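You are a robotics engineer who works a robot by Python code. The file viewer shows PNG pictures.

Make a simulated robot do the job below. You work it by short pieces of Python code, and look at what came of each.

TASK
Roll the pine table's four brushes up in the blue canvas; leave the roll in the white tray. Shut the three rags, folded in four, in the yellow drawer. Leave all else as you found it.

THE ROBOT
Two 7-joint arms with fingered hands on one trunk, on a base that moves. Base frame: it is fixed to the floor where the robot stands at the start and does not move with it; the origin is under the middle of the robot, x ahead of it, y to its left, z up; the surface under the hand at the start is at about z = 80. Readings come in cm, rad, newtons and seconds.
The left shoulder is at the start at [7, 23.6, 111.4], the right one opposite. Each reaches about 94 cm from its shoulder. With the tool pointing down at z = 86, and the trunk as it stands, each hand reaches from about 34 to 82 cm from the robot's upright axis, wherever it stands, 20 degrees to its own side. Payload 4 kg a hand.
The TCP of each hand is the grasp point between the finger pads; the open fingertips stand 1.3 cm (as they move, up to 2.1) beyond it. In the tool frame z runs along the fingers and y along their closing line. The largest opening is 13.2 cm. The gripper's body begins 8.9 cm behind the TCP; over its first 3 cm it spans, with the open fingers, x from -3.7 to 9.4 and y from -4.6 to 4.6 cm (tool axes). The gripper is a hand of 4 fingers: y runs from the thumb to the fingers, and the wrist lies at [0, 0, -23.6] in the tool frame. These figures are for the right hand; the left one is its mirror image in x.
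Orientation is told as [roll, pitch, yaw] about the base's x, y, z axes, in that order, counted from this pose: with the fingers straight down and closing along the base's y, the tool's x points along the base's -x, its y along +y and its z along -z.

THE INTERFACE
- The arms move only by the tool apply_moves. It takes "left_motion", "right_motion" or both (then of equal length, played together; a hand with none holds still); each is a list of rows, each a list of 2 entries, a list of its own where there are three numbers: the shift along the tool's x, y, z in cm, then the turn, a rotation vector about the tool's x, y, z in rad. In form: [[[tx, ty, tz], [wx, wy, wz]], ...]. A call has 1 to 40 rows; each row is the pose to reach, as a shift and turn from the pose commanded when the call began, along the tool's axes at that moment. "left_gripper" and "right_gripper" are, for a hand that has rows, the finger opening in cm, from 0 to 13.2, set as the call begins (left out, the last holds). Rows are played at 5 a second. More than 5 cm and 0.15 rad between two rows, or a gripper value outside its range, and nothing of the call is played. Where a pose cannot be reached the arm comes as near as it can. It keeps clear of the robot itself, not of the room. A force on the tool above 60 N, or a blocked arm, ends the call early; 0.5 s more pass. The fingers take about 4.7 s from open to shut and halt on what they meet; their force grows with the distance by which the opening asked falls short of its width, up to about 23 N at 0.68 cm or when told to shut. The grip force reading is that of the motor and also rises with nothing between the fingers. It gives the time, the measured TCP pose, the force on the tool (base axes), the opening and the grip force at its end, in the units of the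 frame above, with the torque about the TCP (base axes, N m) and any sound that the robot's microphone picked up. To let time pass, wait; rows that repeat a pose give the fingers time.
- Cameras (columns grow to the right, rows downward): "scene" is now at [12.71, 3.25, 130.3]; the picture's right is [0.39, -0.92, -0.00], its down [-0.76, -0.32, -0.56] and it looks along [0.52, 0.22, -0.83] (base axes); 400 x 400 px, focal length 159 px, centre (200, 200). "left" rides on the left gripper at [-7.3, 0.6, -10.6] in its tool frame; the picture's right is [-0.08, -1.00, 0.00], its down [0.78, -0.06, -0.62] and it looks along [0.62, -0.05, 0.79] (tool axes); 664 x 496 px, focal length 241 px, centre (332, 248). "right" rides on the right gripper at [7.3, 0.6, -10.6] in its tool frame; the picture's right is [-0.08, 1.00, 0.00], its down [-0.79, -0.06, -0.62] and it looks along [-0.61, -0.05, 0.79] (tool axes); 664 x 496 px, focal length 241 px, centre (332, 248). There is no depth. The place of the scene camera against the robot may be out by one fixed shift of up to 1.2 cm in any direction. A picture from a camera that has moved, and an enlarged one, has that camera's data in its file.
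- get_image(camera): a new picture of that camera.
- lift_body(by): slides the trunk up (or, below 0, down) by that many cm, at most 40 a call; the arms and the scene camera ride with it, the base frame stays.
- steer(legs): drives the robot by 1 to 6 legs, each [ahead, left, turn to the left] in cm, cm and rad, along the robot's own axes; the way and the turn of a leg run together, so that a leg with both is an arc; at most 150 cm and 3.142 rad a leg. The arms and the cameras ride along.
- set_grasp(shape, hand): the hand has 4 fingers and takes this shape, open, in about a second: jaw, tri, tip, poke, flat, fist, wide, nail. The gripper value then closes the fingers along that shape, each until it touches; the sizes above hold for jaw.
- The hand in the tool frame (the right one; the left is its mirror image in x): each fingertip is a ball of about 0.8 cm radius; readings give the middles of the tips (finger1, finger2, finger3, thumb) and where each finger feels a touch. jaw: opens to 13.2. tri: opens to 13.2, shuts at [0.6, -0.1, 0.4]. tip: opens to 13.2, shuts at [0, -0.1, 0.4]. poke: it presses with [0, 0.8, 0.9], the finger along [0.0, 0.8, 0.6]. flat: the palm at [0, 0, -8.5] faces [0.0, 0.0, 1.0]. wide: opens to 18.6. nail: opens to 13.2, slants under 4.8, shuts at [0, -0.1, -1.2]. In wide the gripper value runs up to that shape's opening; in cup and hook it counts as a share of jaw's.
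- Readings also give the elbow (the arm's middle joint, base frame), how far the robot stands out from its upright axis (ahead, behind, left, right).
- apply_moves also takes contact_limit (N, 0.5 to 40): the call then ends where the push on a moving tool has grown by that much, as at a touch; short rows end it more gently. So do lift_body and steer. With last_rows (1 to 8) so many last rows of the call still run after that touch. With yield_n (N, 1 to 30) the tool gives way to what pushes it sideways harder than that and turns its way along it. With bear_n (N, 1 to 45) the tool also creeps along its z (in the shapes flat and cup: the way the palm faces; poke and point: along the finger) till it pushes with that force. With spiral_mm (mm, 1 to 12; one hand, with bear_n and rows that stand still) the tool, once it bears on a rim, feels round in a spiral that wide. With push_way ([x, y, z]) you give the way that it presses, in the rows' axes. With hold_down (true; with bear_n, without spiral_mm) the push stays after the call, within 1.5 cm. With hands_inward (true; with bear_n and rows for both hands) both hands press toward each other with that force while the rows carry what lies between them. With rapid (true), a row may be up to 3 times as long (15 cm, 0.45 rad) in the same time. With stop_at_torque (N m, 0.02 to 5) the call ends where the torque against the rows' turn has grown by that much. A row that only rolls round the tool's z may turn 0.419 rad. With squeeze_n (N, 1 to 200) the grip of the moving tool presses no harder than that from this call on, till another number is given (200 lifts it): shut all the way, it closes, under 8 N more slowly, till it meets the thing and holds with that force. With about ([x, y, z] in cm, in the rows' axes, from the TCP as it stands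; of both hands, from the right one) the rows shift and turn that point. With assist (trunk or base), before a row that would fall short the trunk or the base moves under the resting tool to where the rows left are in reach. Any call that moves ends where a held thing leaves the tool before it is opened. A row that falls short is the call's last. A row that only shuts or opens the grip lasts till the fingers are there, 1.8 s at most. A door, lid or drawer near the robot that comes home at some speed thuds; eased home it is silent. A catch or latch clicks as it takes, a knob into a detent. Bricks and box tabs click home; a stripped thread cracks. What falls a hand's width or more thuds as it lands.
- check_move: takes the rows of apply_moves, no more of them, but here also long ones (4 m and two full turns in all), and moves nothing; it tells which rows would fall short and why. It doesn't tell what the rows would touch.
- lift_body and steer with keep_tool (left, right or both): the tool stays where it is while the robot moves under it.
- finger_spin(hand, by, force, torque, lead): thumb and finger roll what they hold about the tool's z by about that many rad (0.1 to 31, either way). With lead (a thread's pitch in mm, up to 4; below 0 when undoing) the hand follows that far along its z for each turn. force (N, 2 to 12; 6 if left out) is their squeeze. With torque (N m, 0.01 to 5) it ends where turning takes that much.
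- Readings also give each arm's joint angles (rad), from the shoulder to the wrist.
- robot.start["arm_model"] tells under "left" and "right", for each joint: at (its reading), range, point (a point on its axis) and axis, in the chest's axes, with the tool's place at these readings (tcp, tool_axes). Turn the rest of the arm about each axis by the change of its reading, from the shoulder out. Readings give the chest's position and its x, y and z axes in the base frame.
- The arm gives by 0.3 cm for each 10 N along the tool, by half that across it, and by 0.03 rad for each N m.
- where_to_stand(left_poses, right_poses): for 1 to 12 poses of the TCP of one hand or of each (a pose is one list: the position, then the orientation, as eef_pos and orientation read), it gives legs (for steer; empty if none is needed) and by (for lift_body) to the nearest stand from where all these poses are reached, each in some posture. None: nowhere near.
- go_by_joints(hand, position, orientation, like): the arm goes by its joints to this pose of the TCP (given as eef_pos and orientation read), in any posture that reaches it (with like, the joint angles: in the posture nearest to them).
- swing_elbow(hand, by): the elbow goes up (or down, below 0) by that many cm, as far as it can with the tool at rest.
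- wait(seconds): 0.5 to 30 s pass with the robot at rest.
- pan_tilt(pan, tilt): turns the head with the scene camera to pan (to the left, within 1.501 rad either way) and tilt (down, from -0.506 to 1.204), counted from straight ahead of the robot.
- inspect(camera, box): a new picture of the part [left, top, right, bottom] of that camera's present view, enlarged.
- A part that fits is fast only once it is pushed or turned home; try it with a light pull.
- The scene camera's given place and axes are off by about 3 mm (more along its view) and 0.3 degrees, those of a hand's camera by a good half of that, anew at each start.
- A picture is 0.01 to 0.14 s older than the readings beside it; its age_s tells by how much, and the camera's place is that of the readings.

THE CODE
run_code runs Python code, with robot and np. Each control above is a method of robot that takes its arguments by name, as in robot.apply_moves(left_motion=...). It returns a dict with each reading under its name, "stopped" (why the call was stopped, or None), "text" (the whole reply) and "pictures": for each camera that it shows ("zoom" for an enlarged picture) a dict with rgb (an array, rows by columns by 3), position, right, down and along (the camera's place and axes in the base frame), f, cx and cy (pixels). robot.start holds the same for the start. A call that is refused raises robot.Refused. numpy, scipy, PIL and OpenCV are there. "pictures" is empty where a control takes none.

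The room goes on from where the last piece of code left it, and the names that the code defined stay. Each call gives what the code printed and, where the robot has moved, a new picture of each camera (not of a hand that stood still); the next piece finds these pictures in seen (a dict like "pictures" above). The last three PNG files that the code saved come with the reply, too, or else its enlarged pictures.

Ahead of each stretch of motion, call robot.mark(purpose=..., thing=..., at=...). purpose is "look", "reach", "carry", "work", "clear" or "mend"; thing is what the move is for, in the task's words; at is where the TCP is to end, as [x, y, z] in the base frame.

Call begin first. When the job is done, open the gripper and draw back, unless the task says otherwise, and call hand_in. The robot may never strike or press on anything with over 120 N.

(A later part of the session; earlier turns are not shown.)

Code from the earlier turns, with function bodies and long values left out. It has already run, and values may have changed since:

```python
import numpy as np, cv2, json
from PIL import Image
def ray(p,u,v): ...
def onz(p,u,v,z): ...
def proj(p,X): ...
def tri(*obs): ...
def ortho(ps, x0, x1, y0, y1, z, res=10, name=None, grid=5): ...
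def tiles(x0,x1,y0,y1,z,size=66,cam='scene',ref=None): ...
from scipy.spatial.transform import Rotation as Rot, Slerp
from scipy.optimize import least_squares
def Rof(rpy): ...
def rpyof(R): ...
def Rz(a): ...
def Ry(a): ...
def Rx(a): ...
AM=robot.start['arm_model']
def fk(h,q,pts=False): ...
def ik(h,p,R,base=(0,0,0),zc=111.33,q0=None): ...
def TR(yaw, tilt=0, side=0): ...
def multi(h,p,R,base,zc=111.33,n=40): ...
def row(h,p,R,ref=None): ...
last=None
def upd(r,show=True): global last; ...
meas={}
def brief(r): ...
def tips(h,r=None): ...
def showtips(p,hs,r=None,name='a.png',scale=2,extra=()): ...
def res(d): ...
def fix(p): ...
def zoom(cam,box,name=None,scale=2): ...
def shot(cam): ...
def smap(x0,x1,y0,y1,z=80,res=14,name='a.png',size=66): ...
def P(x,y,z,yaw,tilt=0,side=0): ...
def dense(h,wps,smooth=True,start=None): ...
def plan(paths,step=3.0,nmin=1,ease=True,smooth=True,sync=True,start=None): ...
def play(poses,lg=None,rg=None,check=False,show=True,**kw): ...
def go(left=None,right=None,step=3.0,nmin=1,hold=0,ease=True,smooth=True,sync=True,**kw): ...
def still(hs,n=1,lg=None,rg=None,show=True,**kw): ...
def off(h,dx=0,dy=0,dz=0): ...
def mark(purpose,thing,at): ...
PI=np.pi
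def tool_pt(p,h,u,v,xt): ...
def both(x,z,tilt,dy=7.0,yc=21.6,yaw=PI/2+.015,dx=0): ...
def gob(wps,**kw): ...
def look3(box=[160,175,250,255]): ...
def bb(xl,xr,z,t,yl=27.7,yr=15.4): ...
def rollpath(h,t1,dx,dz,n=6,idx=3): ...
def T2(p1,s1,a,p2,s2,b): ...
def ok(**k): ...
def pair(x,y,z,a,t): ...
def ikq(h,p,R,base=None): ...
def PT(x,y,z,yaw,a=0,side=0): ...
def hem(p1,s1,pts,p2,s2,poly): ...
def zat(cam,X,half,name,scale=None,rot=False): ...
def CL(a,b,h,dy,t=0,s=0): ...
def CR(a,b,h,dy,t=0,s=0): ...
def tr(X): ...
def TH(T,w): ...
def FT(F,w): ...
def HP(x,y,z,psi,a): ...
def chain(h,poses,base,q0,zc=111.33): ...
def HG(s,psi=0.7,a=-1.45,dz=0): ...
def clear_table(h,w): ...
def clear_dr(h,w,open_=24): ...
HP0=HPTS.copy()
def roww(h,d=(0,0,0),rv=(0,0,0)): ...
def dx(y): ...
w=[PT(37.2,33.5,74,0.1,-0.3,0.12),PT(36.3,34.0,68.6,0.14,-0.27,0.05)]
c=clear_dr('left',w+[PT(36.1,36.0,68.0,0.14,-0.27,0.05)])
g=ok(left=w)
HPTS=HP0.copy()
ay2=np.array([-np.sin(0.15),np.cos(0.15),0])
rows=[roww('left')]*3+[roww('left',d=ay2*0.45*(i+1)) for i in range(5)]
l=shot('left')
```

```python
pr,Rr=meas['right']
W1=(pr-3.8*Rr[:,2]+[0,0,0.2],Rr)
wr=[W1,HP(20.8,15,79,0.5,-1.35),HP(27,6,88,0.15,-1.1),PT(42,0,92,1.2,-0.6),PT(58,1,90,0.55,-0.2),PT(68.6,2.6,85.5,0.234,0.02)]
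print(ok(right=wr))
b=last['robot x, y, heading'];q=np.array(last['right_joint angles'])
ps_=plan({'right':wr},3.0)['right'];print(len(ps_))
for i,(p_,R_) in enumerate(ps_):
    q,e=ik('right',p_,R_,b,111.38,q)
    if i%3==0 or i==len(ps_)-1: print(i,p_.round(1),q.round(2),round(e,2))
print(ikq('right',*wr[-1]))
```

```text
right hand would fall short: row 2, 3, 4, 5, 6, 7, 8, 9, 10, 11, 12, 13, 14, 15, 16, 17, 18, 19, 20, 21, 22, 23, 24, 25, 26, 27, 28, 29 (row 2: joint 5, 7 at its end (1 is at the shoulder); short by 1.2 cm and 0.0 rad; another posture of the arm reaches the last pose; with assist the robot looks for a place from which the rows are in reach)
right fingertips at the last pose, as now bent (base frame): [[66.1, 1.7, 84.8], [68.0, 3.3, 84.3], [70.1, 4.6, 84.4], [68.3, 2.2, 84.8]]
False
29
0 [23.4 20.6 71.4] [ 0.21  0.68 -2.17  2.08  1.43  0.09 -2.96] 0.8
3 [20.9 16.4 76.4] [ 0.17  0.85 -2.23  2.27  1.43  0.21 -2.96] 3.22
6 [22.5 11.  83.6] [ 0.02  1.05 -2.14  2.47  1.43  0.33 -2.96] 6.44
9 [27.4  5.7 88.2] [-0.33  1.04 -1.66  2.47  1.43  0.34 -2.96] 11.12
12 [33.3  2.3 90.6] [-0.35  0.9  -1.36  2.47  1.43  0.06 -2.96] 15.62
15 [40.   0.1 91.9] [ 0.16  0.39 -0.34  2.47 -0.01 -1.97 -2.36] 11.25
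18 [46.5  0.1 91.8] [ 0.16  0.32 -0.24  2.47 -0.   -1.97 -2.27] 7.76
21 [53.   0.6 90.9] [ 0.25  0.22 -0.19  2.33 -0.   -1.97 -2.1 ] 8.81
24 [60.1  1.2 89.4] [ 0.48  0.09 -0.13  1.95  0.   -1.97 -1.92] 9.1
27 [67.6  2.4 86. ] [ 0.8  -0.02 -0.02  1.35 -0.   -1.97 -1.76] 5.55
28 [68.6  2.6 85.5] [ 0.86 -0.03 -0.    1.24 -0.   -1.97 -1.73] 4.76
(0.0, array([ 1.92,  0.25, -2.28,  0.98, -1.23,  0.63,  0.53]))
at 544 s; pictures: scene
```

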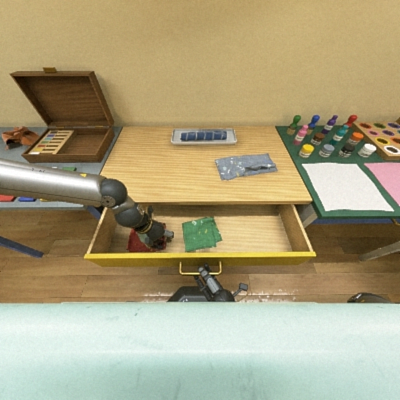

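```python
def fkall(h,q):
    m=AM[h];pts=np.array(m['point'],float);axs=np.array(m['axis'],float);T=np.array(m['tcp'],float);RT=np.array(m['tool_axes'],float).T
    for i in range(7):
        Ri=Rot.from_rotvec(axs[i]/np.linalg.norm(axs[i])*(q[i]-m['at'][i])).as_matrix();c=pts[i].copy()
        pts[i+1:]=(pts[i+1:]-c)@Ri.T+c;axs[i+1:]=axs[i+1:]@Ri.T;T=Ri@(T-c)+c;RT=Ri@RT
    Rb=Rz(b[2]);o=np.array([b[0]+.44,b[1]+.13,111.38])
    return pts@Rb.T+o,Rb@T+o,Rb@RT
q0=np.array(last['right_joint angles']);q1=ikq('right',*wr[-1])[1]
for t in np.linspace(0,1,11):
    q=q0+(q1-q0)*t;pts,T,RT=fkall('right',q)
    print(round(t,1),'tcp',T.round(0),'z',RT[:,2].round(2),'x',RT[:,0].round(2),'wrist',pts[4].round(0),'elb',pts[3].round(0))
print(meas['right'][0],meas['right'][1][:,2],meas['right'][1][:,0])
```

```text
0.0 tcp [25. 21. 72.] z [ 0.79  0.6  -0.11] x [ 0.6 -0.8  0. ] wrist [-0.  2. 76.] elb [ 14. -21.  83.]
0.1 tcp [25. 28. 71.] z [0.59 0.81 0.  ] x [ 0.79 -0.58 -0.19] wrist [ 6.  3. 72.] elb [ 19. -20.  83.]
0.2 tcp [24. 33. 69.] z [0.34 0.94 0.01] x [ 0.88 -0.31 -0.35] wrist [13.  3. 70.] elb [ 24. -18.  85.]
0.3 tcp [25. 35. 65.] z [ 0.09  0.99 -0.09] x [ 0.85 -0.12 -0.52] wrist [22.  4. 69.] elb [ 28. -17.  87.]
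0.4 tcp [29. 34. 60.] z [-0.09  0.96 -0.26] x [ 0.73 -0.11 -0.68] wrist [30.  4. 70.] elb [ 32. -15.  90.]
0.5 tcp [35. 31. 57.] z [-0.2   0.86 -0.48] x [ 0.56 -0.3  -0.77] wrist [39.  5. 73.] elb [ 36. -14.  95.]
0.6 tcp [43. 26. 56.] z [-0.22  0.7  -0.68] x [ 0.35 -0.59 -0.72] wrist [47.  5. 78.] elb [ 39. -12.  99.]
0.7 tcp [52. 20. 59.] z [-0.19  0.51 -0.84] x [ 0.06 -0.85 -0.53] wrist [54.  5. 86.] elb [ 41. -11. 104.]
0.8 tcp [60. 13. 65.] z [-0.12  0.32 -0.94] x [-0.32 -0.91 -0.27] wrist [60.  5. 94.] elb [ 42. -10. 110.]
0.9 tcp [66.  7. 74.] z [-0.05  0.14 -0.99] x [-0.72 -0.69 -0.06] wrist [ 64.   5. 105.] elb [ 42.  -8. 116.]
1.0 tcp [69.  2. 86.] z [-0.    0.01 -1.  ] x [-0.97 -0.23 -0.  ] wrist [ 66.   5. 116.] elb [ 41.  -7. 121.]
[24.5  21.2  71.38] [ 0.79  0.6  -0.12] [ 0.6 -0.8 -0. ]
at 544 s; pictures: none, as the robot has not moved
```

```python
from scipy.interpolate import CubicSpline
lo,hi=np.array(AM['right']['range']).T
HS=np.array([[2.3,3.4,.5,.8],[0,3.4,.5,.8],[-2.3,3.4,.5,.8],[0,-3.6,.4,.8],[2.3,5,-1.5,1],[-2.3,5,-1.5,1],[0,-5.2,-1.5,1.1],[2.3,5.8,-4,1.1],[-2.3,5.8,-4,1.1],[0,-6,-4,1.2],
             [0,0,-12,5.2],[8,0,-11,2.6],[0,0,-19,4.5],[0,0,-24,5]])
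def boxd(Q,lo_,hi_):
    d=np.maximum(np.array(lo_)-Q,Q-np.array(hi_));return np.linalg.norm(np.maximum(d,0),axis=-1)+np.minimum(d.max(-1),0)
def segd(Q,a,b_):
    a=np.array(a);b_=np.array(b_);t=np.clip((Q-a)@(b_-a)/((b_-a)@(b_-a)),0,1);return np.linalg.norm(Q-a-t[:,None]*(b_-a),axis=1)
def fkw(q):
    T,RT,P_=fk('right',q,True);Rb=Rz(b[2]);o=np.array([b[0]+.44,b[1]+.13,111.38]);return P_@Rb.T+o,Rb@T+o,Rb@RT
def spheres(q):
    P_,T,RT=fkw(q)
    S=[HS[:,:3]@RT.T+T,[P_[3]*(1-t)+P_[4]*t for t in(0,.33,.66,1)]]
    return np.vstack(S),np.r_[HS[:,3],6.5,5.5,5,5],T,RT
def dists(Q,rad):
    dr=boxd(Q,[27.3,-16.5,62],[55,60,77.5])-rad
    tb=np.minimum(boxd(Q,[46.5,-23,70],[100,70,80.2]),boxd(Q,[42,-90,60],[100,-23,80.5]))-rad
    br=segd(Q,[24.9,13.5,71.1],[24.2,30.5,71.1])-0.6-rad
    ch=boxd(Q,[-12,5,101],[17,38,125])-rad
    col=boxd(Q,[-20,11,0],[-1,31,101])-rad
    return dr,tb,br,ch,col
N=18
def cost(x):
    qs=np.vstack([q0c,x.reshape(-1,7),q1]);res=[];Ts=[];Rs=[]
    for i,q in enumerate(qs):
        Q,rad,T,RT=spheres(q);Ts.append(T);Rs.append(RT)
        if 0<i<N:
            dr,tb,br,ch,col=dists(Q,rad);m=min(1.0+1.0*i,4.0)
            res+= [3*np.maximum(m-dr,0),3*np.maximum(min(m,3.5)-tb,0),3*np.maximum(m*.8-br,0),2*np.maximum(3-ch,0),2*np.maximum(2-col,0)]
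    Ts=np.array(Ts);Rs=np.array(Rs)
    res+=[(np.diff(qs,axis=0)*[8,8,6,8,5,5,4]).ravel(),(np.diff(qs,2,axis=0)*14).ravel(),0.45*np.diff(Ts,axis=0).ravel(),0.5*np.diff(Ts,2,axis=0).ravel(),5*np.diff(Rs,axis=0).ravel()]
    res+=[2*(Ts[1]-(Ts[0]-2.5*Rs[0][:,2]))]
    return np.concatenate(res)
q0c=np.clip(q0,lo+.01,hi-.01)
best=[]
for bump in ([0,0.9,0,0.2,0,0,0],[0.5,1.0,0.3,0.3,0,0.3,0],[0.6,0.5,0,0.5,0,-0.8,0]):
    ts=np.linspace(0,1,N+1)[1:-1,None]
    x0=np.clip(q0c+(q1-q0c)*ts**1.3+np.array(bump)*np.sin(PI*ts),lo+.08,hi-.08)
    s=least_squares(cost,x0.ravel(),bounds=(np.tile(lo+.03,N-1),np.tile(hi-.03,N-1)),max_nfev=25)
    best.append((s.cost,s.x));print(round(s.cost,1))
xs=min(best,key=lambda a:a[0])[1];QS=np.vstack([q0c,xs.reshape(-1,7),q1])
for q in QS:
    Q,rad,T,RT=spheres(q);print(T.round(0),RT[:,2].round(1),q.round(2),[round(float(d.min()),1) for d in dists(Q,rad)])
```

```text
4199.9
99.1
102.7
[25. 21. 72.] [ 0.8  0.6 -0.1] [ 0.24  0.66 -2.17  2.1   1.44  0.04 -2.99] [0.5, 19.8, 1.4, 20.4, 2.9]
[22. 20. 72.] [ 0.7  0.7 -0.2] [ 0.27  0.82 -2.2   2.21  1.26  0.09 -2.94] [2.9, 22.0, 1.2, 19.3, 5.6]
[21. 20. 78.] [ 0.6  0.8 -0.1] [ 0.34  0.96 -2.23  2.36  1.08  0.2  -2.9 ] [4.3, 22.6, 2.3, 16.2, 7.7]
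[21. 20. 83.] [0.5 0.9 0. ] [ 0.43  1.07 -2.23  2.46  0.92  0.31 -2.82] [3.7, 21.8, 6.1, 11.1, 9.8]
[24. 20. 88.] [0.4 0.9 0.2] [ 0.6   1.16 -2.18  2.48  0.76  0.38 -2.66] [3.8, 17.7, 8.0, 9.1, 14.4]
[28. 20. 89.] [0.3 0.9 0.2] [ 0.78  1.23 -2.1   2.46  0.62  0.41 -2.42] [3.9, 13.1, 10.0, 10.4, 19.8]
[32. 19. 90.] [0.2 1.  0.1] [ 0.95  1.28 -2.03  2.41  0.48  0.41 -2.14] [4.0, 8.7, 11.9, 12.4, 25.0]
[36. 18. 90.] [0.2 1.  0. ] [ 1.11  1.3  -1.98  2.35  0.34  0.4  -1.85] [4.8, 5.3, 13.7, 15.3, 29.9]
[40. 17. 90.] [ 0.2  1.  -0.1] [ 1.25  1.3  -1.94  2.27  0.18  0.4  -1.57] [5.2, 3.5, 16.4, 18.7, 34.6]
[45. 16. 89.] [ 0.2  1.  -0.2] [ 1.39  1.27 -1.92  2.19  0.02  0.4  -1.3 ] [5.8, 3.5, 19.5, 22.2, 38.3]
[49. 15. 89.] [ 0.1  0.9 -0.3] [ 1.51  1.22 -1.91  2.1  -0.14  0.4  -1.05] [6.2, 3.5, 22.6, 25.4, 41.8]
[52. 14. 88.] [ 0.1  0.9 -0.5] [ 1.61  1.15 -1.91  2.   -0.3   0.42 -0.8 ] [6.4, 3.7, 25.3, 27.4, 44.5]
[56. 12. 87.] [ 0.1  0.8 -0.6] [ 1.7   1.06 -1.93  1.89 -0.45  0.44 -0.57] [6.3, 3.6, 28.1, 28.8, 45.6]
[59. 11. 87.] [ 0.1  0.7 -0.7] [ 1.78  0.95 -1.96  1.76 -0.6   0.46 -0.36] [6.4, 3.7, 30.8, 28.7, 45.8]
[61.  9. 86.] [ 0.1  0.6 -0.8] [ 1.85  0.83 -2.    1.63 -0.74  0.49 -0.16] [7.0, 3.9, 33.4, 27.6, 45.9]
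[64.  7. 86.] [ 0.1  0.5 -0.9] [ 1.89  0.69 -2.05  1.48 -0.88  0.53  0.02] [8.2, 3.7, 35.9, 25.7, 45.8]
[66.  6. 86.] [ 0.   0.3 -0.9] [ 1.92  0.55 -2.11  1.32 -1.    0.56  0.2 ] [9.6, 3.5, 38.2, 23.8, 45.3]
[67.  4. 86.] [ 0.   0.2 -1. ] [ 1.93  0.4  -2.19  1.15 -1.12  0.6   0.37] [10.9, 3.6, 40.3, 21.8, 44.5]
[69.  2. 86.] [-0.  0. -1.] [ 1.92  0.25 -2.28  0.98 -1.23  0.63  0.53] [12.3, 4.2, 42.4, 20.2, 43.4]
at 544 s; pictures: none, as the robot has not moved
```

```python
wr=[]
for i,q in enumerate(QS[1:],1):
    _,T,RT=fkw(q);t=i/N
    _,T0_,R0_=fkw(q0);corr=(meas['right'][0]-T0_)*(1-t)**2
    wr.append((T+corr+[0,0,2.0*np.sin(PI*np.clip((t-.25)/.75,0,1))],RT))
wr[-1]=PT(68.6,2.6,85.5,0.234,0.01)
print(ok(right=wr))
wl=[PT(35.9,36.2,71,0.15,-0.25,0.04),PT(36.8,39,78,0.1,-0.22,0.12),PT(38,46,87,0.05,-0.2,0.1)]
print(clear_dr('left',wl),ok(left=wl))
pl=plan({'right':wr},3.2)['right'];print(len(pl))
```

```text
True
[1.9, 1.5, 12.0, 1.0] True
38
at 544 s; pictures: scene
```

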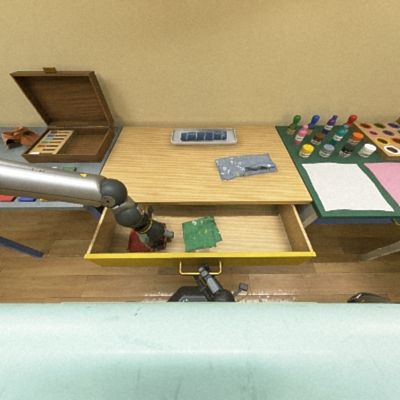

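```python
mark('clear','yellow drawer',wl[-1][0])
pL=plan({'left':wl},2.6)['left']
r=play({'left':pL,'right':[meas['right']]*len(pL)},rg=5.6)
print(r['right_fingertips'],r.get('right_touch'))
T=smap(27,51,8,56,z=67,res=21,name='a.png',size=40)
zr=zat('scene',[24,21,71],24,'b.png')
```

```text
t 547.6 stopped: None
  l [37.96, 46.05, 86.97] [-0.207, -0.098, 0.073] F [0.2, 0.4, -0.2] w 1.22 gf 0.0
  r [24.67, 21.3, 71.44] [-1.447, 0.007, 2.22] F [-3.7, 0.3, -2.9] w 5.58 gf 0.1
[[2.33, 3.66, 0.51], [0.0, 3.6, 0.58], [-2.32, 3.69, 0.48], [-0.03, -3.65, 0.28]] None
at 548 s; pictures: scene, right, left, a.png, b.png
```

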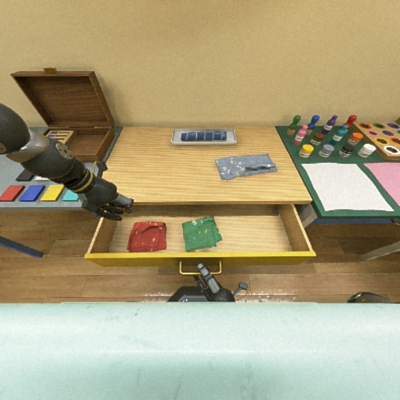

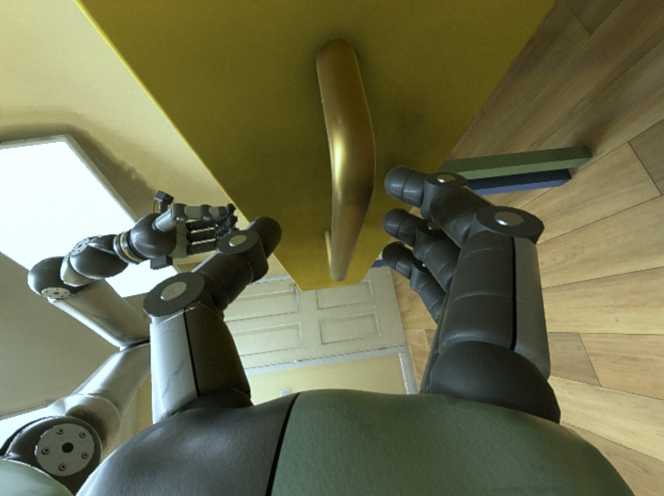

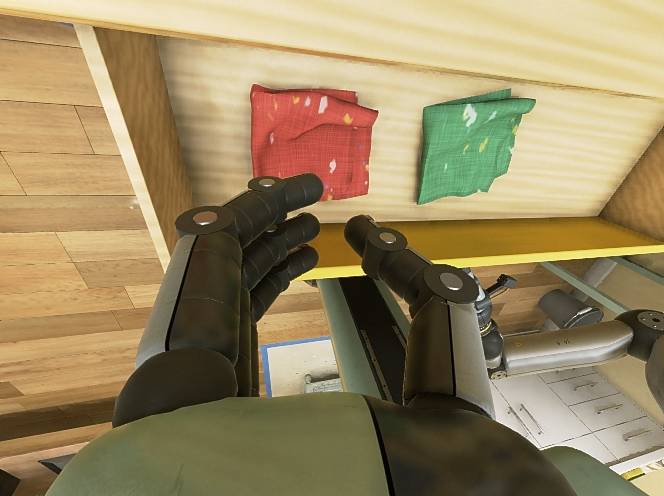

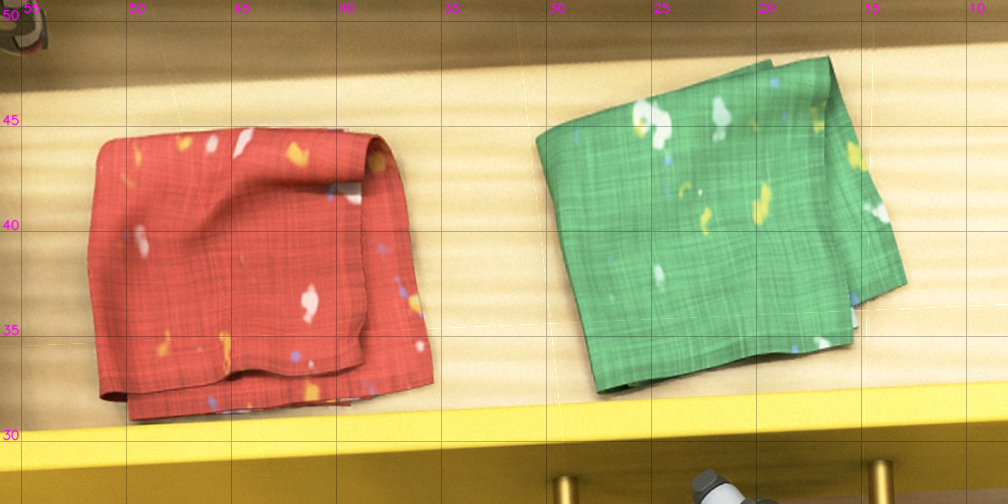

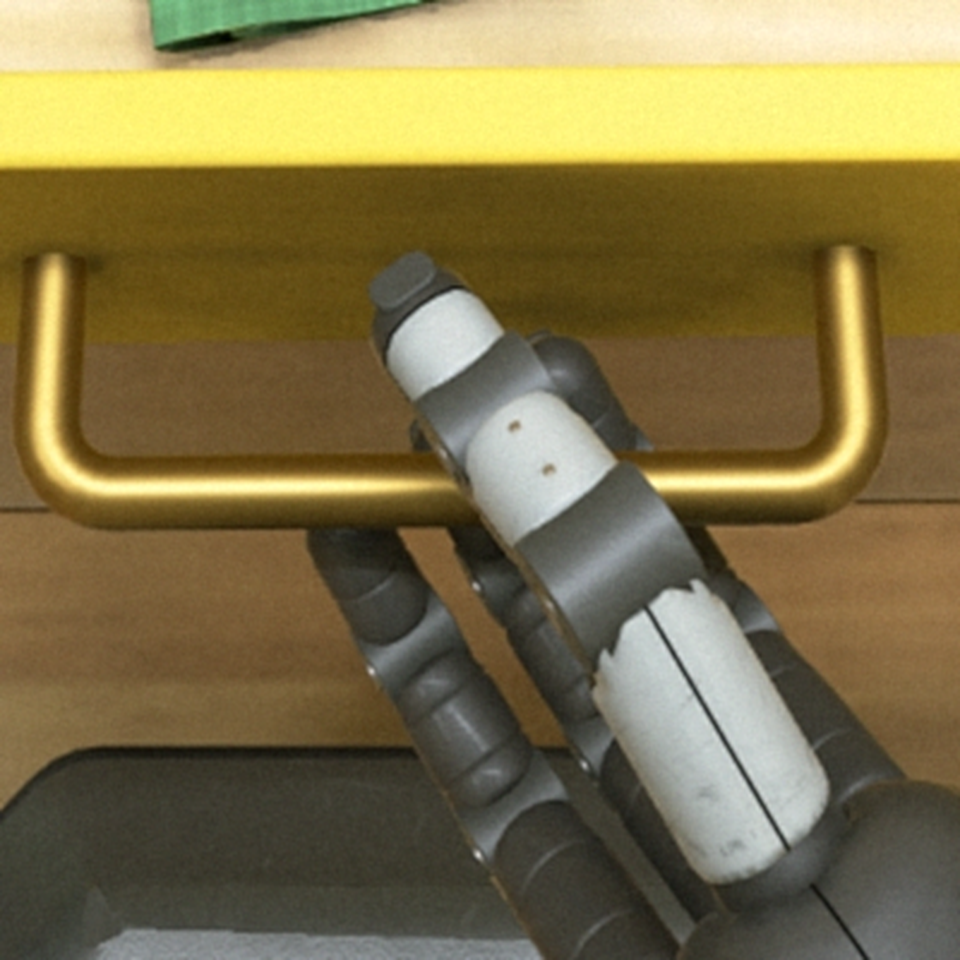

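```python
sh=[[-1.2,-0.3,0],[-1.6,-0.5,-0.8],[-1.0,-0.3,0],[-0.3,0,0]]
wr2=[(w_[0]+(sh[i] if i<4 else 0),w_[1]) for i,w_ in enumerate(wr)]
pl=plan({'right':wr2},3.2)['right'];m=99
for (pa,Ra),(pb,Rb_) in zip(pl[:10],pl[1:11]):
    for t in(0,.33,.66):
        Q=(HS[:,:3]@Ra.T+pa)*(1-t)+(HS[:,:3]@Rb_.T+pb)*t
        d=(segd(Q,[24.4,14.2,71.1],[23.7,29,71.1])-0.6-HS[:,3]).min();m=min(m,d)
g=ok(right=wr2);print(m,g,len(pl))
if g and m>0.5:
    mark('reach','grey rag',wr2[-1][0])
    r=play({'right':pl})
    print(r['right_joint angles'],r['right_elbow'])
    l=shot('right');ortho([l],55,81,-15,21,80.2,28,'a.png');Image.fromarray(l['rgb']).resize((1162,868),Image.LANCZOS).save('b.png')
```

```text
1.5429484234958346 True 38
t 555.6 stopped: None
  l [37.99, 46.03, 86.92] [-0.206, -0.098, 0.073] F [0.2, 0.4, -0.2] w 1.22 gf 0.0
  r [68.01, 2.32, 84.78] [0.025, 0.009, 0.234] F [-0.1, 0.2, -0.5] w 5.58 gf 0.0
[1.874, 0.305, -2.143, 0.986, -1.321, 0.527, 0.473] [40.9, -8.48, 119.92]
at 556 s; pictures: scene, right, a.png, b.png
```

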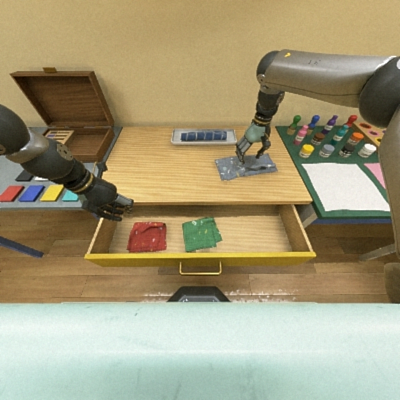

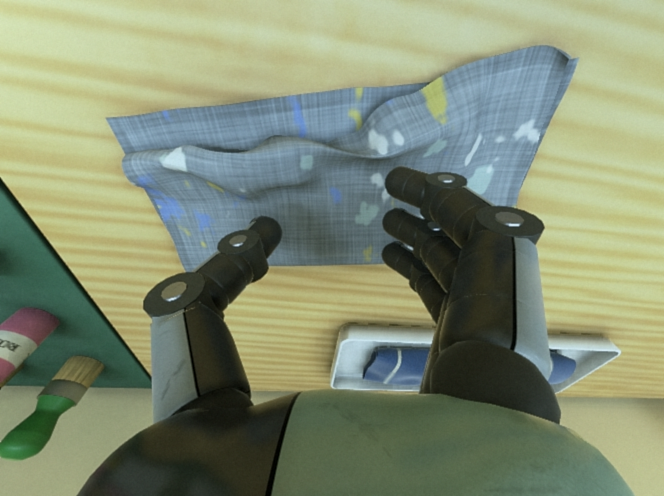

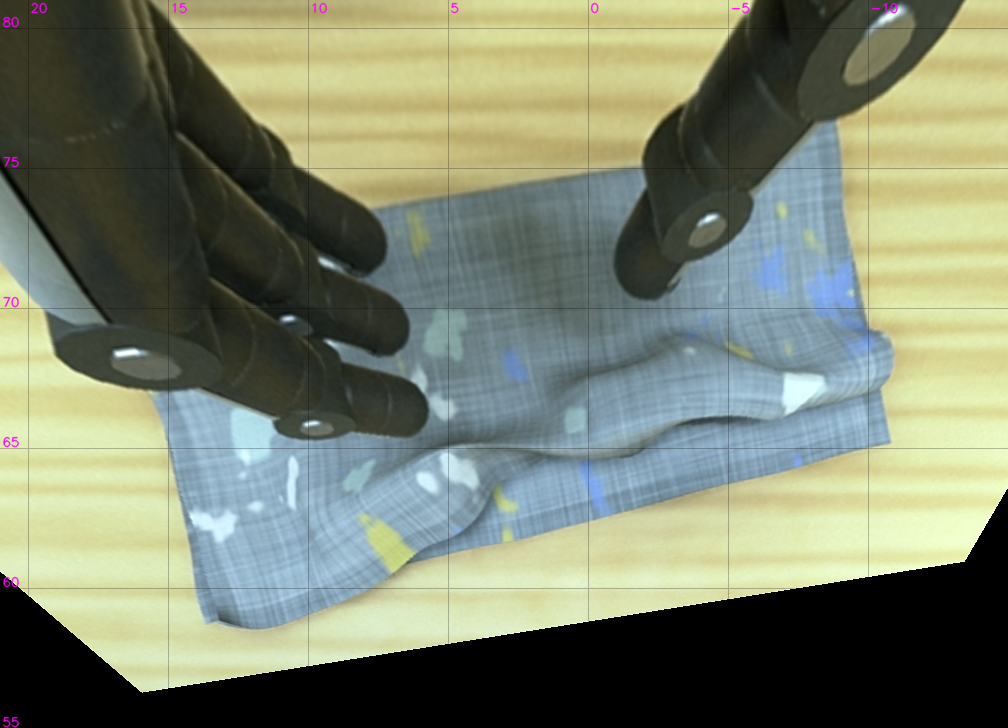

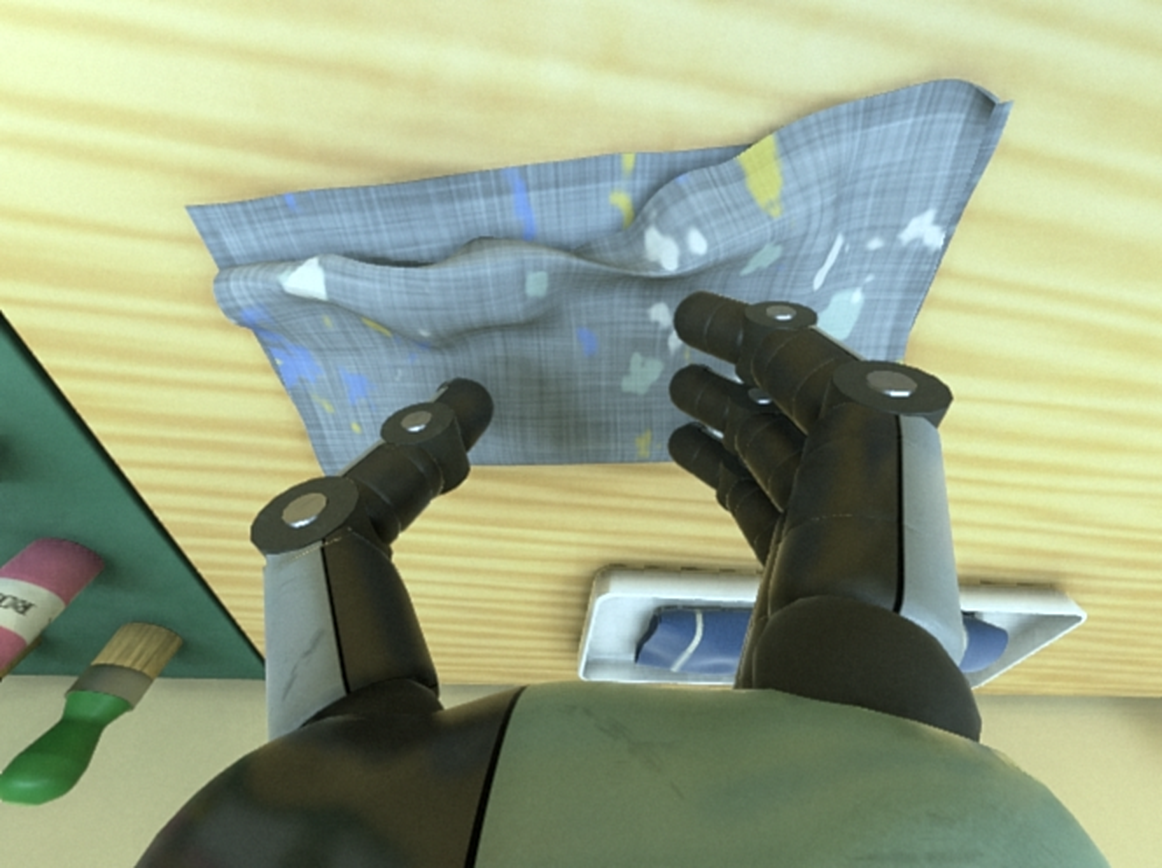

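```python
F0=np.array(last['right_force']);T0=np.array(last['right_wrist_torque']);print(F0,T0)
mark('reach','grey rag',[68.6,2.25,81.4])
go(right=[PT(68.6,2.25,81.8,0.25,0.022,0)],step=1.2)
r=still(['right'],5,bear_n=6,hold_down=True)
print(np.array(r['right_force'])-F0,np.array(r['right_wrist_torque'])-T0,r.get('right_touch'));print(tips('right'))
```

```text
[-0.1  0.2 -0.5] [-0.04 -0.02  0.01]
t 556.8 stopped: None
  l [38.0, 46.03, 86.93] [-0.206, -0.098, 0.073] F [0.2, 0.5, -0.1] w 1.22 gf 0.0
  r [68.6, 2.18, 81.78] [0.021, -0.002, 0.245] F [-0.2, -0.1, -0.3] w 5.58 gf 0.1
t 558.3 stopped: None
  l [37.95, 46.05, 86.93] [-0.206, -0.098, 0.073] F [0.2, 0.4, 0.1] w 1.22 gf 0.0
  r [68.65, 2.25, 81.03] [0.016, -0.002, 0.251] F [-1.1, 0.1, 6.4] w 5.54 gf 0.0
[-1.  -0.1  6.9] [-0.19 -0.03 -0.05] None
[[65.48  5.22 80.57]
 [67.74  5.78 80.57]
 [70.01  6.31 80.61]
 [69.57 -1.31 80.57]]
at 558 s; pictures: scene, right
```

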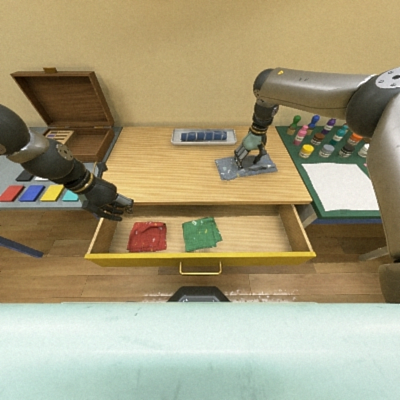

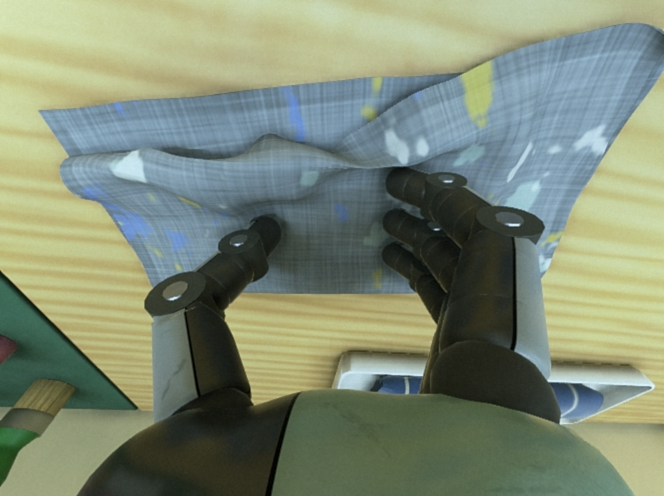

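```python
ax=np.array([np.cos(0.25),np.sin(0.25),0]);ay=np.array([-np.sin(0.25),np.cos(0.25),0])
mark('work','grey rag',meas['right'][0]-2.8*ay)
r=upd(robot.apply_moves(right_motion=[roww('right',rv=-0.036*ax)]*3,bear_n=6.5,hold_down=True))
dF=np.array(r['right_force'])-F0;dT=np.array(r['right_wrist_torque'])-T0;arm=dT@ax/dF[2]*100;print(dF,dT,arm)
if -1.9<arm<2.2:
    n=11
    rows=[roww('right',d=-ay*min(2.8,0.36*(i+1)),rv=ax*0.06*np.clip((i-2)/6,0,1)) for i in range(n)]
    r=upd(robot.apply_moves(right_motion=rows,right_gripper=0.0,bear_n=6,squeeze_n=9))
    print(np.array(r['right_force'])-F0,np.array(r['right_wrist_torque'])-T0,r.get('right_touch'));print(tips('right'))
    T=smap(55,81,-15,21,z=80.2,res=28,name='a.png',size=36)
    l=shot('right');Image.fromarray(l['rgb']).resize((1162,868),Image.LANCZOS).save('b.png')
```

```text
t 559.2 stopped: None
  l [37.96, 46.06, 86.93] [-0.206, -0.098, 0.073] F [0.3, 0.4, -0.1] w 1.22 gf 0.0
  r [68.63, 2.28, 81.08] [-0.012, -0.002, 0.25] F [1.0, 0.6, 6.9] w 5.61 gf 0.1
[1.1 0.4 7.4] [ 0.24  0.15 -0.03] 3.6439131770099076
at 559 s; pictures: scene
```

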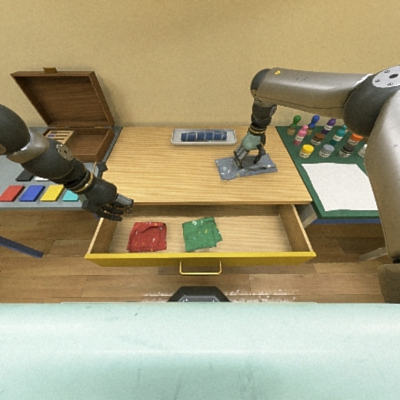

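```python
n=11
rows=[roww('right',d=-ay*min(2.8,0.36*(i+1)),rv=ax*(0.018+0.06*np.clip((i-2)/6,0,1))) for i in range(n)]
r=upd(robot.apply_moves(right_motion=rows,right_gripper=0.0,bear_n=6,squeeze_n=9))
print(np.array(r['right_force'])-F0,np.array(r['right_wrist_torque'])-T0,r.get('right_touch'));print(tips('right'))
T=smap(55,81,-15,21,z=80.2,res=28,name='a.png',size=36)
l=shot('right');Image.fromarray(l['rgb']).resize((1162,868),Image.LANCZOS).save('b.png')
```

```text
t 561.9 stopped: None
  l [37.95, 46.05, 86.94] [-0.206, -0.098, 0.073] F [0.5, 0.4, -0.2] w 1.22 gf 0.0
  r [69.35, -0.47, 81.13] [0.059, 0.0, 0.25] F [-0.8, 0.5, 7.2] w 0.03 gf 0.1
[-0.7  0.3  7.7] [0.01 0.03 0.01] None
[[66.85 -0.08 80.66]
 [69.11  0.45 80.59]
 [71.37  0.51 80.61]
 [69.62 -1.61 80.77]]
at 563 s; pictures: scene, right, a.png, b.png
```

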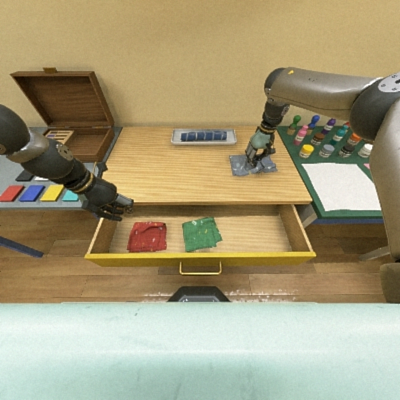

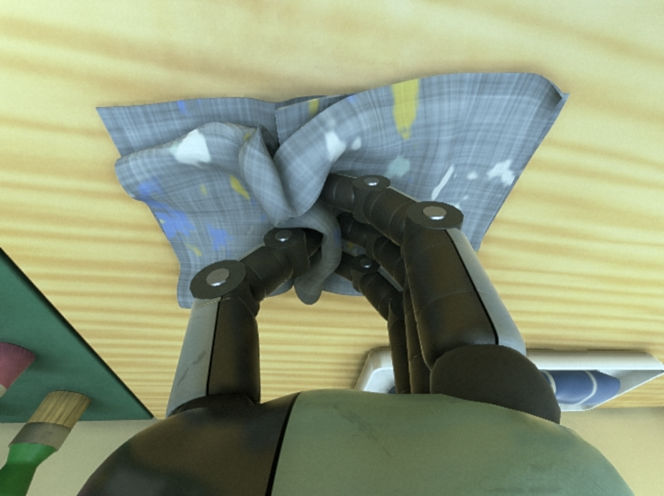

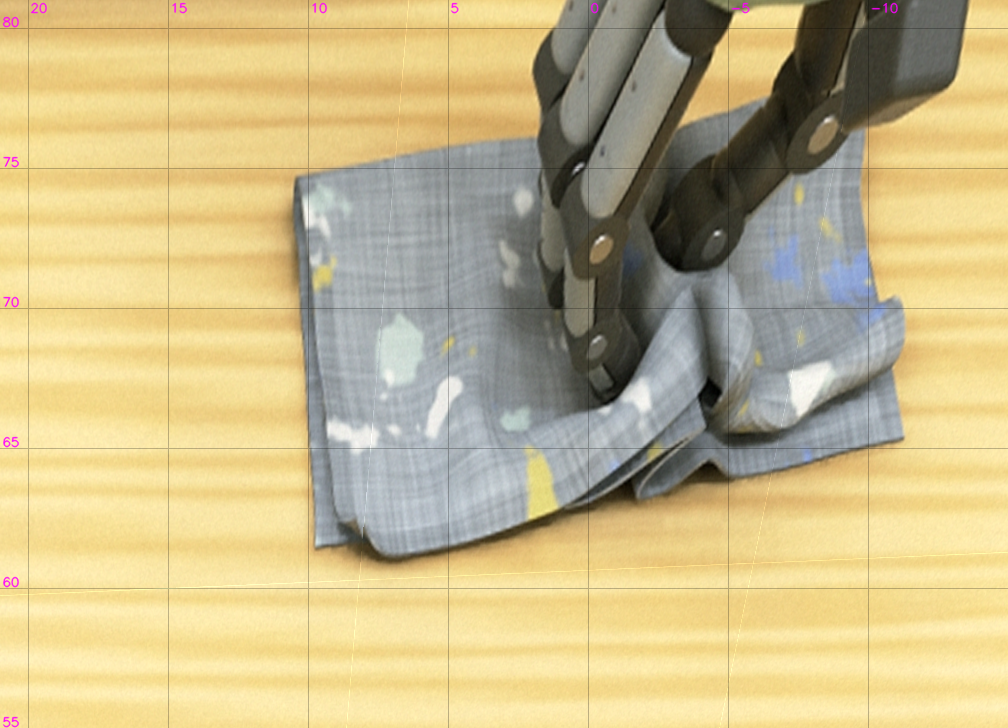

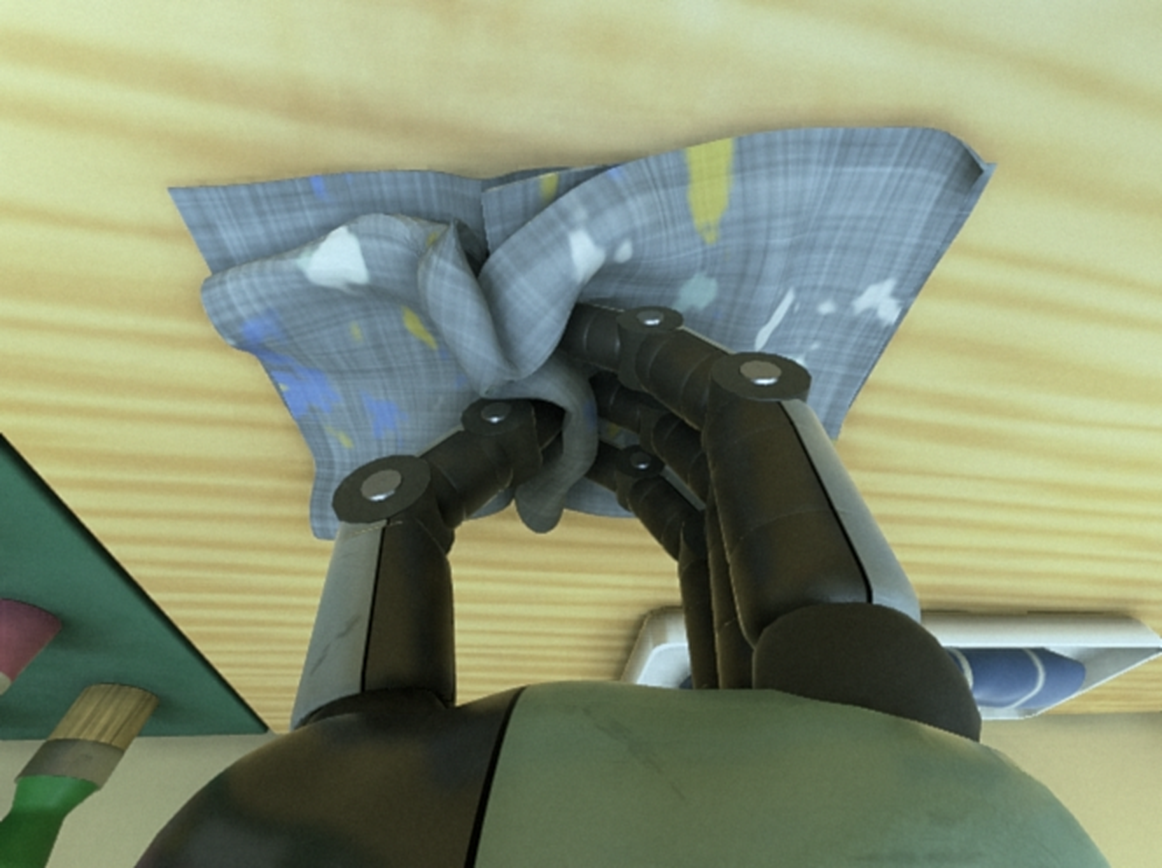

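```python
r=still(['right'],3,rg=0.0,squeeze_n=7)
print(r['right_fingertips'],r.get('right_touch'))
if r['right_gripper_force']>4:
    p=meas['right'][0]
    mark('carry','grey rag',[p[0],p[1],94])
    go(right=[PT(p[0],p[1],p[2]+3,0.25,0.03,0)],step=0.7,ease=False)
    print(last['right_fingertips'])
zz=zat('scene',[68,-0.5,82],24,'a.png')
```

```text
t 563.8 stopped: None
  l [37.97, 46.04, 86.94] [-0.206, -0.098, 0.073] F [0.3, 0.4, -0.2] w 1.22 gf 0.0
  r [69.35, -0.47, 81.08] [0.061, 0.0, 0.248] F [-0.4, 0.1, 6.6] w 0.0 gf 7.1
[[2.25, 0.22, 0.42], [0.02, 0.92, 0.6], [-2.33, 0.04, 0.47], [0.05, -1.04, 0.32]] None
t 565.3 stopped: None
  l [37.99, 46.02, 86.94] [-0.206, -0.098, 0.073] F [0.2, 0.3, -0.2] w 1.22 gf 0.0
  r [69.27, -0.49, 83.78] [0.031, 0.0, 0.25] F [-0.2, 0.0, -0.6] w 0.0 gf 6.6
[[2.34, 0.09, 0.45], [-0.06, 0.76, 0.56], [-2.25, -0.08, 0.56], [0.05, -1.04, 0.32]]
at 565 s; pictures: scene, right, a.png
```

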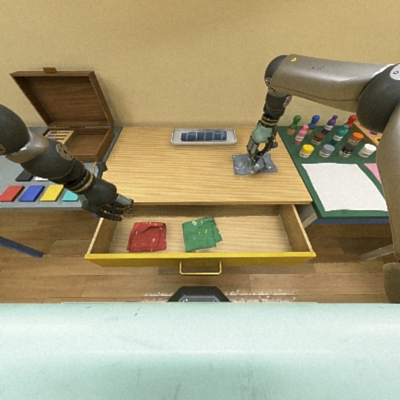

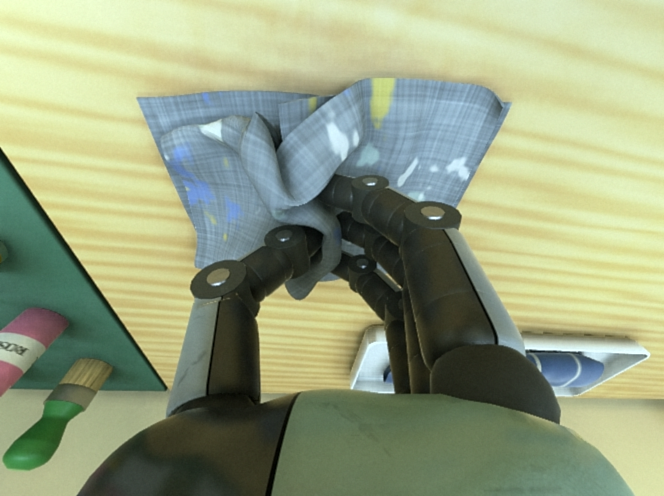

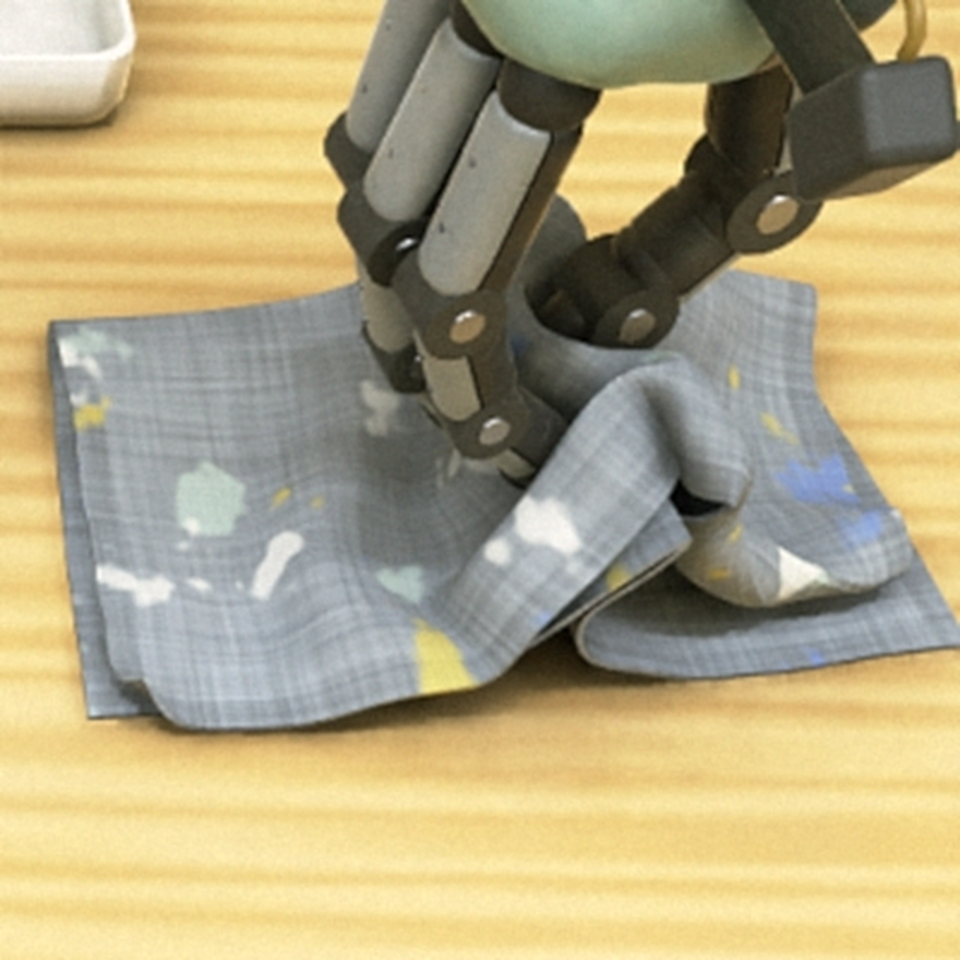

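```python
go(right=[PT(p[0]-0.2,p[1],88,0.24,0.02,0),PT(p[0]-1.5,p[1]-0.5,94.5,0.2,0.0,0)],step=1.5,squeeze_n=3.5)
print(last['right_fingertips'])
zz=zat('scene',[67.5,-1,89],26,'a.png')
l=shot('right');Image.fromarray(l['rgb']).resize((1162,868),Image.LANCZOS).save('b.png')
```

```text
t 567.5 stopped: None
  l [37.99, 46.03, 86.94] [-0.206, -0.098, 0.073] F [0.3, 0.4, -0.2] w 1.22 gf 0.0
  r [67.86, -0.96, 94.44] [0.002, -0.002, 0.2] F [-0.3, 0.2, -0.6] w 0.0 gf 3.5
[[2.33, 0.24, 0.39], [-0.06, 0.76, 0.56], [-2.25, -0.08, 0.56], [0.05, -1.04, 0.32]]
at 568 s; pictures: scene, right, a.png, b.png
```

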